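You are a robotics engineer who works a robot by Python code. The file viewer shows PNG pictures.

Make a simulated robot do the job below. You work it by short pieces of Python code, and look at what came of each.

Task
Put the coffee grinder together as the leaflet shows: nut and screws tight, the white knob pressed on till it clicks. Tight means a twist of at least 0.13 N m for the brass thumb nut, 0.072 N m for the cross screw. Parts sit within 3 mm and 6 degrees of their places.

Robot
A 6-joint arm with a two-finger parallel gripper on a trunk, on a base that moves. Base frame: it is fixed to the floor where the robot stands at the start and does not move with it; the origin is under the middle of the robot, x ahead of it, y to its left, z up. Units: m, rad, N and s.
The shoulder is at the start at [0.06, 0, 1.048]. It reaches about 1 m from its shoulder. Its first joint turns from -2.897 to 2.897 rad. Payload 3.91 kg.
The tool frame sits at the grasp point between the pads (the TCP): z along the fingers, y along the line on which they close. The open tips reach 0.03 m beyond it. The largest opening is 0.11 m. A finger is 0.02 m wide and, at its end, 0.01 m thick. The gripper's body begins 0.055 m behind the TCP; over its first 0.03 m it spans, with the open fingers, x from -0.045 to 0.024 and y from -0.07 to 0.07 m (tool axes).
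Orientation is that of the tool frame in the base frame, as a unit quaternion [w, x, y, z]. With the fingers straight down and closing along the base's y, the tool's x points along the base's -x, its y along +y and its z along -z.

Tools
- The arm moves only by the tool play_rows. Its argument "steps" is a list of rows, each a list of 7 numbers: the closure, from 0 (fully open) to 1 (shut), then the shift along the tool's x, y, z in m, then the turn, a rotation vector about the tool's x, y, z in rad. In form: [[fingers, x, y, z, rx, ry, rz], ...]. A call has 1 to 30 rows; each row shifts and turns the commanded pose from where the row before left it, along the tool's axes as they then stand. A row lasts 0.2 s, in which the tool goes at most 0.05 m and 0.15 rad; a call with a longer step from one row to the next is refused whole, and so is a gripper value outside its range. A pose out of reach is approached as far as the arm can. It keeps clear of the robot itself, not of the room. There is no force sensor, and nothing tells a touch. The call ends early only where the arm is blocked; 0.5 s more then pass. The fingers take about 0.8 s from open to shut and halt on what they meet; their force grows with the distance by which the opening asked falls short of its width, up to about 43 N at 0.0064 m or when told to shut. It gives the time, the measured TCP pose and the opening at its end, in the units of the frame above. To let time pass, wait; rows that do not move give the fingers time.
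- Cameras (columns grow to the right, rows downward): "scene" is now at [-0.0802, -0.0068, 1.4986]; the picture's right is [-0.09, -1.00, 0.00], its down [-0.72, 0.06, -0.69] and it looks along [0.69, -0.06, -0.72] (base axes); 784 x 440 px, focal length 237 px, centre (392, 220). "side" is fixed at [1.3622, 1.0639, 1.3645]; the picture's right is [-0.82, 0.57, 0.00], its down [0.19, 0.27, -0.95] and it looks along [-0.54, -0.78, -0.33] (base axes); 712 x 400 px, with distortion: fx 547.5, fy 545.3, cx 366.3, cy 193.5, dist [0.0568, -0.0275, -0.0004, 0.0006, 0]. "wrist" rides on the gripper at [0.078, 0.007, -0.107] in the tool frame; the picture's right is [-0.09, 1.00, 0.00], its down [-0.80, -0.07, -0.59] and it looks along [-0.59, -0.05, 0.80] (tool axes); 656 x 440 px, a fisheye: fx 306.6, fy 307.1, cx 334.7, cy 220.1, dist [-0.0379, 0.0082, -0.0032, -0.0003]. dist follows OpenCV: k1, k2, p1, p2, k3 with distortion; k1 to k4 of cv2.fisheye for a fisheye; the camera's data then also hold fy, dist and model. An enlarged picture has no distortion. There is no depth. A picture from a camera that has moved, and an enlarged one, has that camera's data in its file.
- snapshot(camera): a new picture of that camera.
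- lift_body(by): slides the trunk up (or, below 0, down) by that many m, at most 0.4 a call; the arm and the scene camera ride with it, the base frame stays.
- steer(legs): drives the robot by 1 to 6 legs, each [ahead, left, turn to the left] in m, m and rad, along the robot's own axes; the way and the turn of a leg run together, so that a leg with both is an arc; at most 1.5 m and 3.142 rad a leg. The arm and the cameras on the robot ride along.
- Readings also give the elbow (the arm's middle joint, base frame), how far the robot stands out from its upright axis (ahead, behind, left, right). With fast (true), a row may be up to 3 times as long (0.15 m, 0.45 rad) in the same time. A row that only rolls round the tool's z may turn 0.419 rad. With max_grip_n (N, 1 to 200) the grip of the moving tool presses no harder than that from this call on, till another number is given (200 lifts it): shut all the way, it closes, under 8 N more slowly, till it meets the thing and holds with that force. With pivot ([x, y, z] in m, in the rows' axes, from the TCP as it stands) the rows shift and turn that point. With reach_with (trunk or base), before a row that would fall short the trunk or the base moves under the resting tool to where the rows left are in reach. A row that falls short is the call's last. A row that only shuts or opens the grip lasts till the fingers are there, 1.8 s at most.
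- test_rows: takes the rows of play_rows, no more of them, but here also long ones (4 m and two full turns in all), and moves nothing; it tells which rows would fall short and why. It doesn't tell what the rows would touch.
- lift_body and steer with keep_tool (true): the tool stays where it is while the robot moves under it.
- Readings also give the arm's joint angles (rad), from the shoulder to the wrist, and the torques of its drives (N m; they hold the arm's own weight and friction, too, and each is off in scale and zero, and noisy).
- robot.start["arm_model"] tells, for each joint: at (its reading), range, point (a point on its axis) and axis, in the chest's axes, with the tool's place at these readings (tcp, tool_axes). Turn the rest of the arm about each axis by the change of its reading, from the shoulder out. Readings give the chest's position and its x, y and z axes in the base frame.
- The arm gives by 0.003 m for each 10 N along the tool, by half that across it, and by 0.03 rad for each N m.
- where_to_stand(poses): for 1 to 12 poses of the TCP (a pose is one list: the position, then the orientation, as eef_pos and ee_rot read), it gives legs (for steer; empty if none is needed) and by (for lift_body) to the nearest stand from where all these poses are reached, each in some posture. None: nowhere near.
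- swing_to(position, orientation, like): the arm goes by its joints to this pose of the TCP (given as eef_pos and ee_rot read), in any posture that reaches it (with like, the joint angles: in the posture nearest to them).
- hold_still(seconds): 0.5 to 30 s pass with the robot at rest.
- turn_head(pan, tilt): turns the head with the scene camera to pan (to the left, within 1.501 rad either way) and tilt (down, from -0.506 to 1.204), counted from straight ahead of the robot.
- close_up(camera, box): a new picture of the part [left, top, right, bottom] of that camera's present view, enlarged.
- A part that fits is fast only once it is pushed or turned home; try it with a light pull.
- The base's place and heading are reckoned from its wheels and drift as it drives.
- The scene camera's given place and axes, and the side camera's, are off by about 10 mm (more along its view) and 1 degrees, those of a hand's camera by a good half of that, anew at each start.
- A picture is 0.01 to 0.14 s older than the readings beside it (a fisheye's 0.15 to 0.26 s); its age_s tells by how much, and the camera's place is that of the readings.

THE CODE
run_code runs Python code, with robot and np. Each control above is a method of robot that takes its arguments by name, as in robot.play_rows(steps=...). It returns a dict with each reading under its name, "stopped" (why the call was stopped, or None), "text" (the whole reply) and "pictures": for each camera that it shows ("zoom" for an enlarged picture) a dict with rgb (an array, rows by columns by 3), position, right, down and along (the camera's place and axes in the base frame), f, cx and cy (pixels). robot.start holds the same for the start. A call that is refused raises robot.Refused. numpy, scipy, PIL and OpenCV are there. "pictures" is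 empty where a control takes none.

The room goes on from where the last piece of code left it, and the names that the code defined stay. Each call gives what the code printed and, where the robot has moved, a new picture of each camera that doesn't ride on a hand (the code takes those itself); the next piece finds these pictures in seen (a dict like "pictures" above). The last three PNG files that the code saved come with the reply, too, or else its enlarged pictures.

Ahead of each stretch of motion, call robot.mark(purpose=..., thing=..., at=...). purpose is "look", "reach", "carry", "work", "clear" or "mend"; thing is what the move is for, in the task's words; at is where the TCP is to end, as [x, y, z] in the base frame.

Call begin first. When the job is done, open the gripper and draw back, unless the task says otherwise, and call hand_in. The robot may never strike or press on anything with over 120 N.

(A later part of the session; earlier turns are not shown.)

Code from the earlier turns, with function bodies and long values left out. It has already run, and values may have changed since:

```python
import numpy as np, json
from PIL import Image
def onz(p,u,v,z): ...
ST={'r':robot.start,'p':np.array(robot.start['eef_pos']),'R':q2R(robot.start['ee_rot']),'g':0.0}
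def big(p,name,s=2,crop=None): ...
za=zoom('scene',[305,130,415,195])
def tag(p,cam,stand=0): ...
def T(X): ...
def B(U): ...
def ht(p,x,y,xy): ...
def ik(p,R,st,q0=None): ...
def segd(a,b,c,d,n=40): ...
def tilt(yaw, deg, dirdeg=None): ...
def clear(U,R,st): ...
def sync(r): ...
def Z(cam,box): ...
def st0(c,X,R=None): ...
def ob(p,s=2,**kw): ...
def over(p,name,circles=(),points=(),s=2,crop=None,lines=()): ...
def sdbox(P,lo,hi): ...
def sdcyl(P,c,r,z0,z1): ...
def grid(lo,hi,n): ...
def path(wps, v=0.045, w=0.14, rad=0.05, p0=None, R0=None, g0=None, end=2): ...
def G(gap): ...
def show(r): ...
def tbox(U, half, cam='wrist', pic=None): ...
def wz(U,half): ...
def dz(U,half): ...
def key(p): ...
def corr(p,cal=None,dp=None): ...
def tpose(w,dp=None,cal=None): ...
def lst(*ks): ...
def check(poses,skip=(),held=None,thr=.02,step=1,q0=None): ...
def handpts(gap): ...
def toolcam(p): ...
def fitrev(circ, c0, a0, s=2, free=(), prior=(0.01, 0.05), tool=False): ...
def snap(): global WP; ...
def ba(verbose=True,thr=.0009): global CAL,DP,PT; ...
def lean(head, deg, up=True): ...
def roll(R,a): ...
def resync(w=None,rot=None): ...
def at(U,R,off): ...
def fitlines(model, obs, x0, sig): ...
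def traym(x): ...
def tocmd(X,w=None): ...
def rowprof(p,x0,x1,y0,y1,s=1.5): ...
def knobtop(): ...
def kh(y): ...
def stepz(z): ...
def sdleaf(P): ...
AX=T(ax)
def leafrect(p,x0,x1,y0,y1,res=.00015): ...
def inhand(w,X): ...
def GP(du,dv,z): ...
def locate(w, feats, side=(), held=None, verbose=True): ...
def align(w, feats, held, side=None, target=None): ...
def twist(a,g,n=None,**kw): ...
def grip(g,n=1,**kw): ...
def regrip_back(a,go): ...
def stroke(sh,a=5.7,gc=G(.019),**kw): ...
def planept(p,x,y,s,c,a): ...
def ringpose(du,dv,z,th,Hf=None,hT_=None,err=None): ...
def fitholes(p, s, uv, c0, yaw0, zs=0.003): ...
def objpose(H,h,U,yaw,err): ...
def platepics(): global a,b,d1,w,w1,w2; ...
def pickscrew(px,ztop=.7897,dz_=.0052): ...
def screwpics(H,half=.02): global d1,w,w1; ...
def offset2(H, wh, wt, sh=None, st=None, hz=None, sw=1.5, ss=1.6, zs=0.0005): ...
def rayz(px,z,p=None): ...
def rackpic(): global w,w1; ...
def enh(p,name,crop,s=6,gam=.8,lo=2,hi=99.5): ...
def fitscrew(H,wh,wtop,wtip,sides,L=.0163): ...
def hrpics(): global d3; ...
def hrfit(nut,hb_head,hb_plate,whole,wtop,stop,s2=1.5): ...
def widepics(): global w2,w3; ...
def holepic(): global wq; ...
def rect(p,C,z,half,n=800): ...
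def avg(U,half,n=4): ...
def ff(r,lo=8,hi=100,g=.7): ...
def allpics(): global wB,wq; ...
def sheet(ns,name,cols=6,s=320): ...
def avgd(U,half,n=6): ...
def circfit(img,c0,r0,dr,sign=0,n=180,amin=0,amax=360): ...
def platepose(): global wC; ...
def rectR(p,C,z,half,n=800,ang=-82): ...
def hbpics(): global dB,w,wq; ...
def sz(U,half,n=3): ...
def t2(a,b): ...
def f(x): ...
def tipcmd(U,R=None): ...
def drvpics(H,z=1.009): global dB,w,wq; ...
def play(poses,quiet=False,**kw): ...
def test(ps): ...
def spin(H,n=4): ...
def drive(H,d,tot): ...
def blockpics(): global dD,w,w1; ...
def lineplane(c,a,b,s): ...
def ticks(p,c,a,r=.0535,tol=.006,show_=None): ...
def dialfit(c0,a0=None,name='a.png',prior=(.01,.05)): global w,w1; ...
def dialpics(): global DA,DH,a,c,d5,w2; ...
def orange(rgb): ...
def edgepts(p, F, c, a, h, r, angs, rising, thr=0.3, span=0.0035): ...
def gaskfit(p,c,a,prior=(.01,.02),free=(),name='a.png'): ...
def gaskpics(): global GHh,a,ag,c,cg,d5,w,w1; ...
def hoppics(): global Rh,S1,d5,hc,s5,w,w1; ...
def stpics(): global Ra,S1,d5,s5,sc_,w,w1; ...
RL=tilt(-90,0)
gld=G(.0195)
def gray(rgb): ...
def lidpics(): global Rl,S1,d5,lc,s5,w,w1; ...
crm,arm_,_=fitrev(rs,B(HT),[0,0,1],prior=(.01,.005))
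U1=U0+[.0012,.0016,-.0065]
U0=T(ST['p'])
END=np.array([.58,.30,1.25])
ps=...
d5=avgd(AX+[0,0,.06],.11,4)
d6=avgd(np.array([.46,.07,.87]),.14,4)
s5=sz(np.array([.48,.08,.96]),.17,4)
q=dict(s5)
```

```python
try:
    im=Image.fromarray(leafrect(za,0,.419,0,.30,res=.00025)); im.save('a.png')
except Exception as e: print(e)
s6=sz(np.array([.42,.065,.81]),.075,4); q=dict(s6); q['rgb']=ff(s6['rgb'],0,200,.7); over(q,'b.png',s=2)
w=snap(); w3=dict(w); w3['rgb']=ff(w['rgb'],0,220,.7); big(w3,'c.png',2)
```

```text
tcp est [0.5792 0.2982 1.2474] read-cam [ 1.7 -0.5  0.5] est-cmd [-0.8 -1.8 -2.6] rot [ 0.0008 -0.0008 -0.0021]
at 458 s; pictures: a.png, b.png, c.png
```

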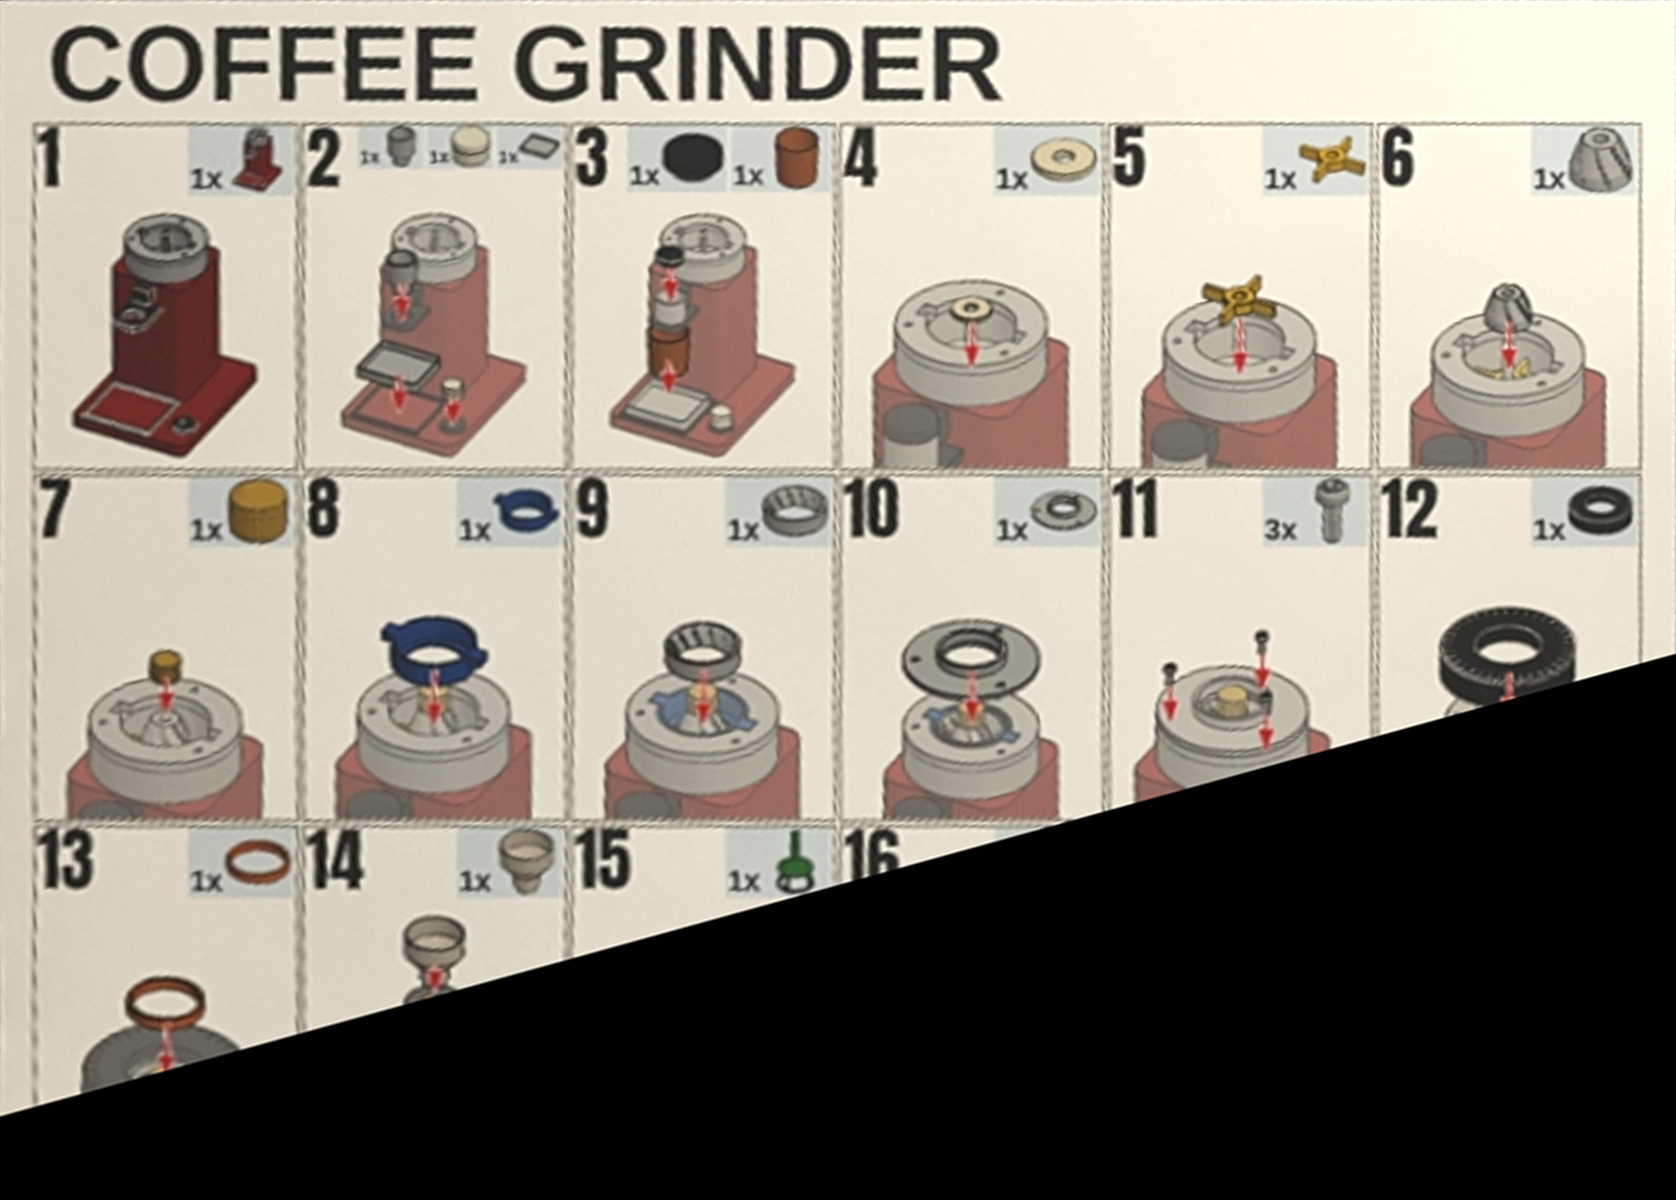

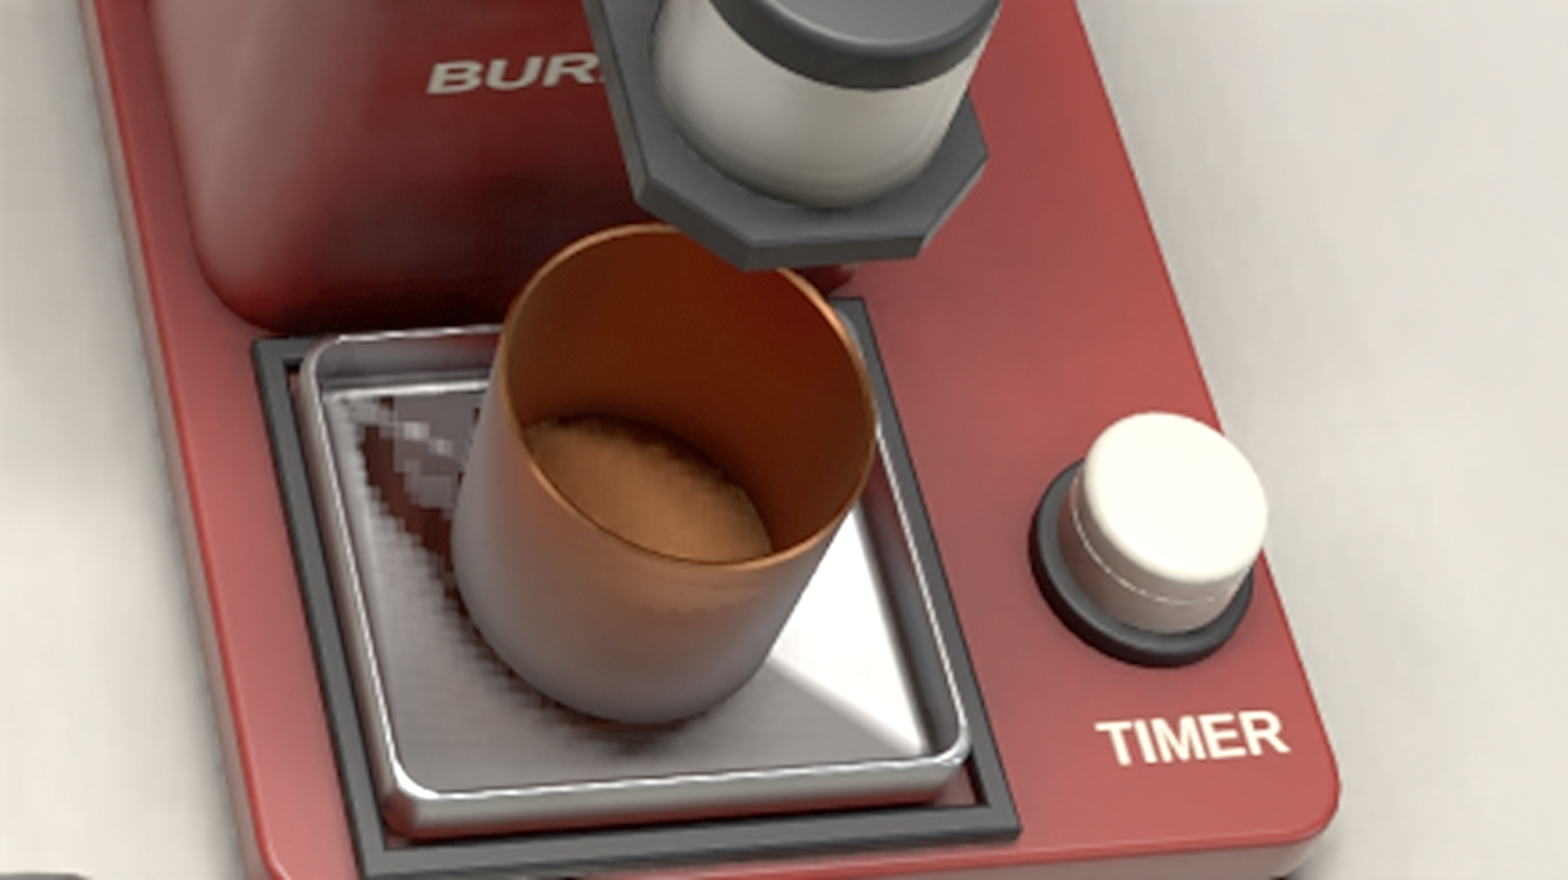

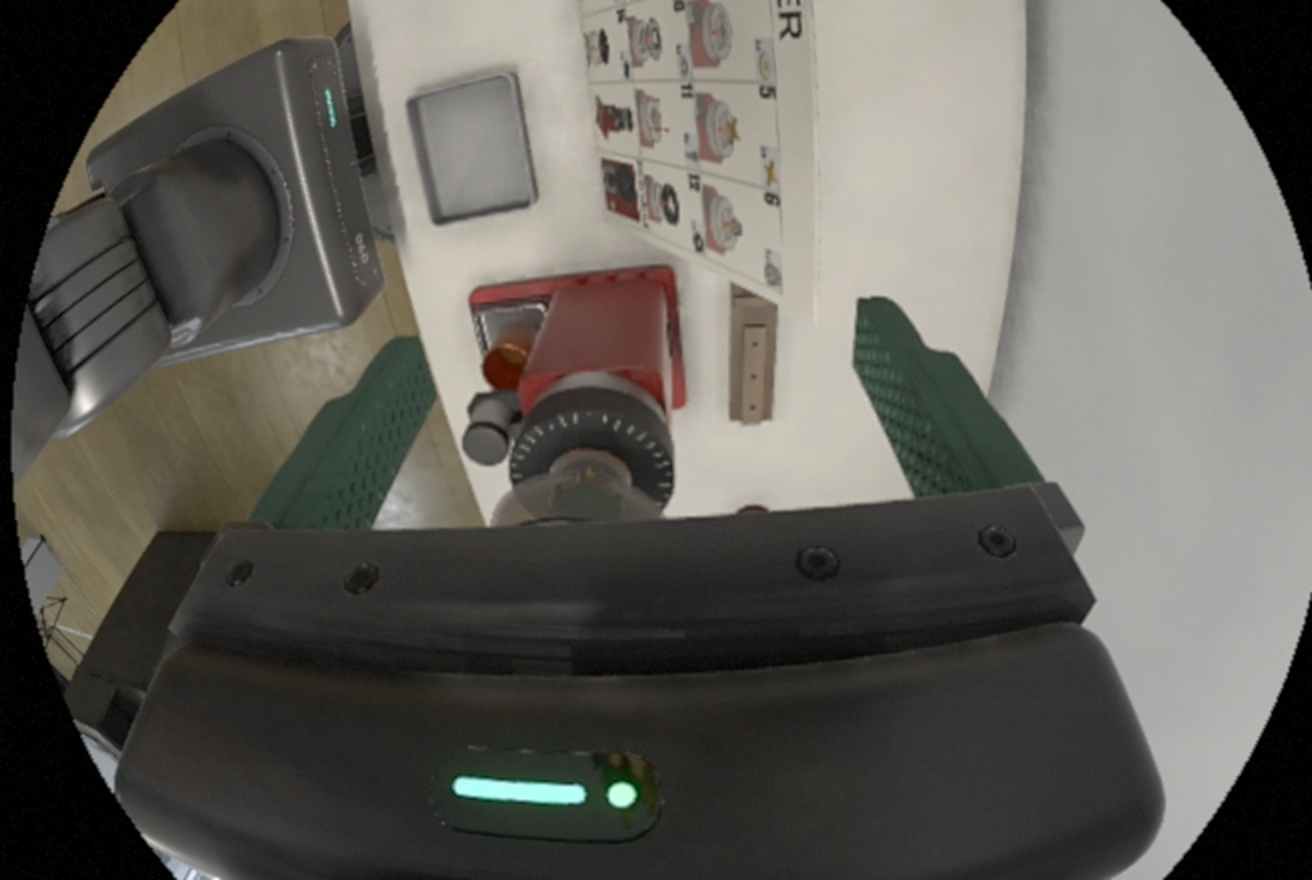

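```python
cs=[[s6,0,.0262,[(500,352),(520,288),(575,242),(650,223),(830,302),(868,365),(880,430),(860,505),(800,558),(730,571),(640,550),(560,495),(515,430)],2],
    [d6,0,.0262,[(969,603),(990,583),(1030,573),(1070,571),(1110,575),(1150,588),(1167,606),(1145,626),(1070,637),(995,626)],2.5]]
cc,ac,hr=fitrev(cs,B([.4146,.0906,.855]),[0,0,1],prior=(.02,.003),free=[(0,'r'),(1,'r')])
print('cup - axis (mm)',(T(cc)-AX)[:2]*1000,' leaflet: about (-100, 0)')
for nm,P in (('frame',[(253,340),(862,298),(1020,830)]),):
    print([T(onz(s6,np.array(p)/2,.7915)).round(4) if True else 0 for p in P])
```

```text
c [0.4144 0.0896 0.843 ] +- [0.13 0.19 0.28] axis [ 0.001  -0.0011  1.    ] h,r [[0.0, 0.028], [0.0, 0.0279]] rms px 0.81
cup - axis (mm) [-100.1439   -1.0484]  leaflet: about (-100, 0)
Traceback (most recent call last):
  File "code306", line 7, in <module>
    print([T(onz(s6,np.array(p)/2,.7915)).round(4) if True else 0 for p in P])
             ~~~^^^^^^^^^^^^^^^^^^^^^^^^
TypeError: onz() missing 1 required positional argument: 'z'
at 458 s; pictures: none, as the robot has not moved
```

Request:
hand_in()

```text
Handed in.
```

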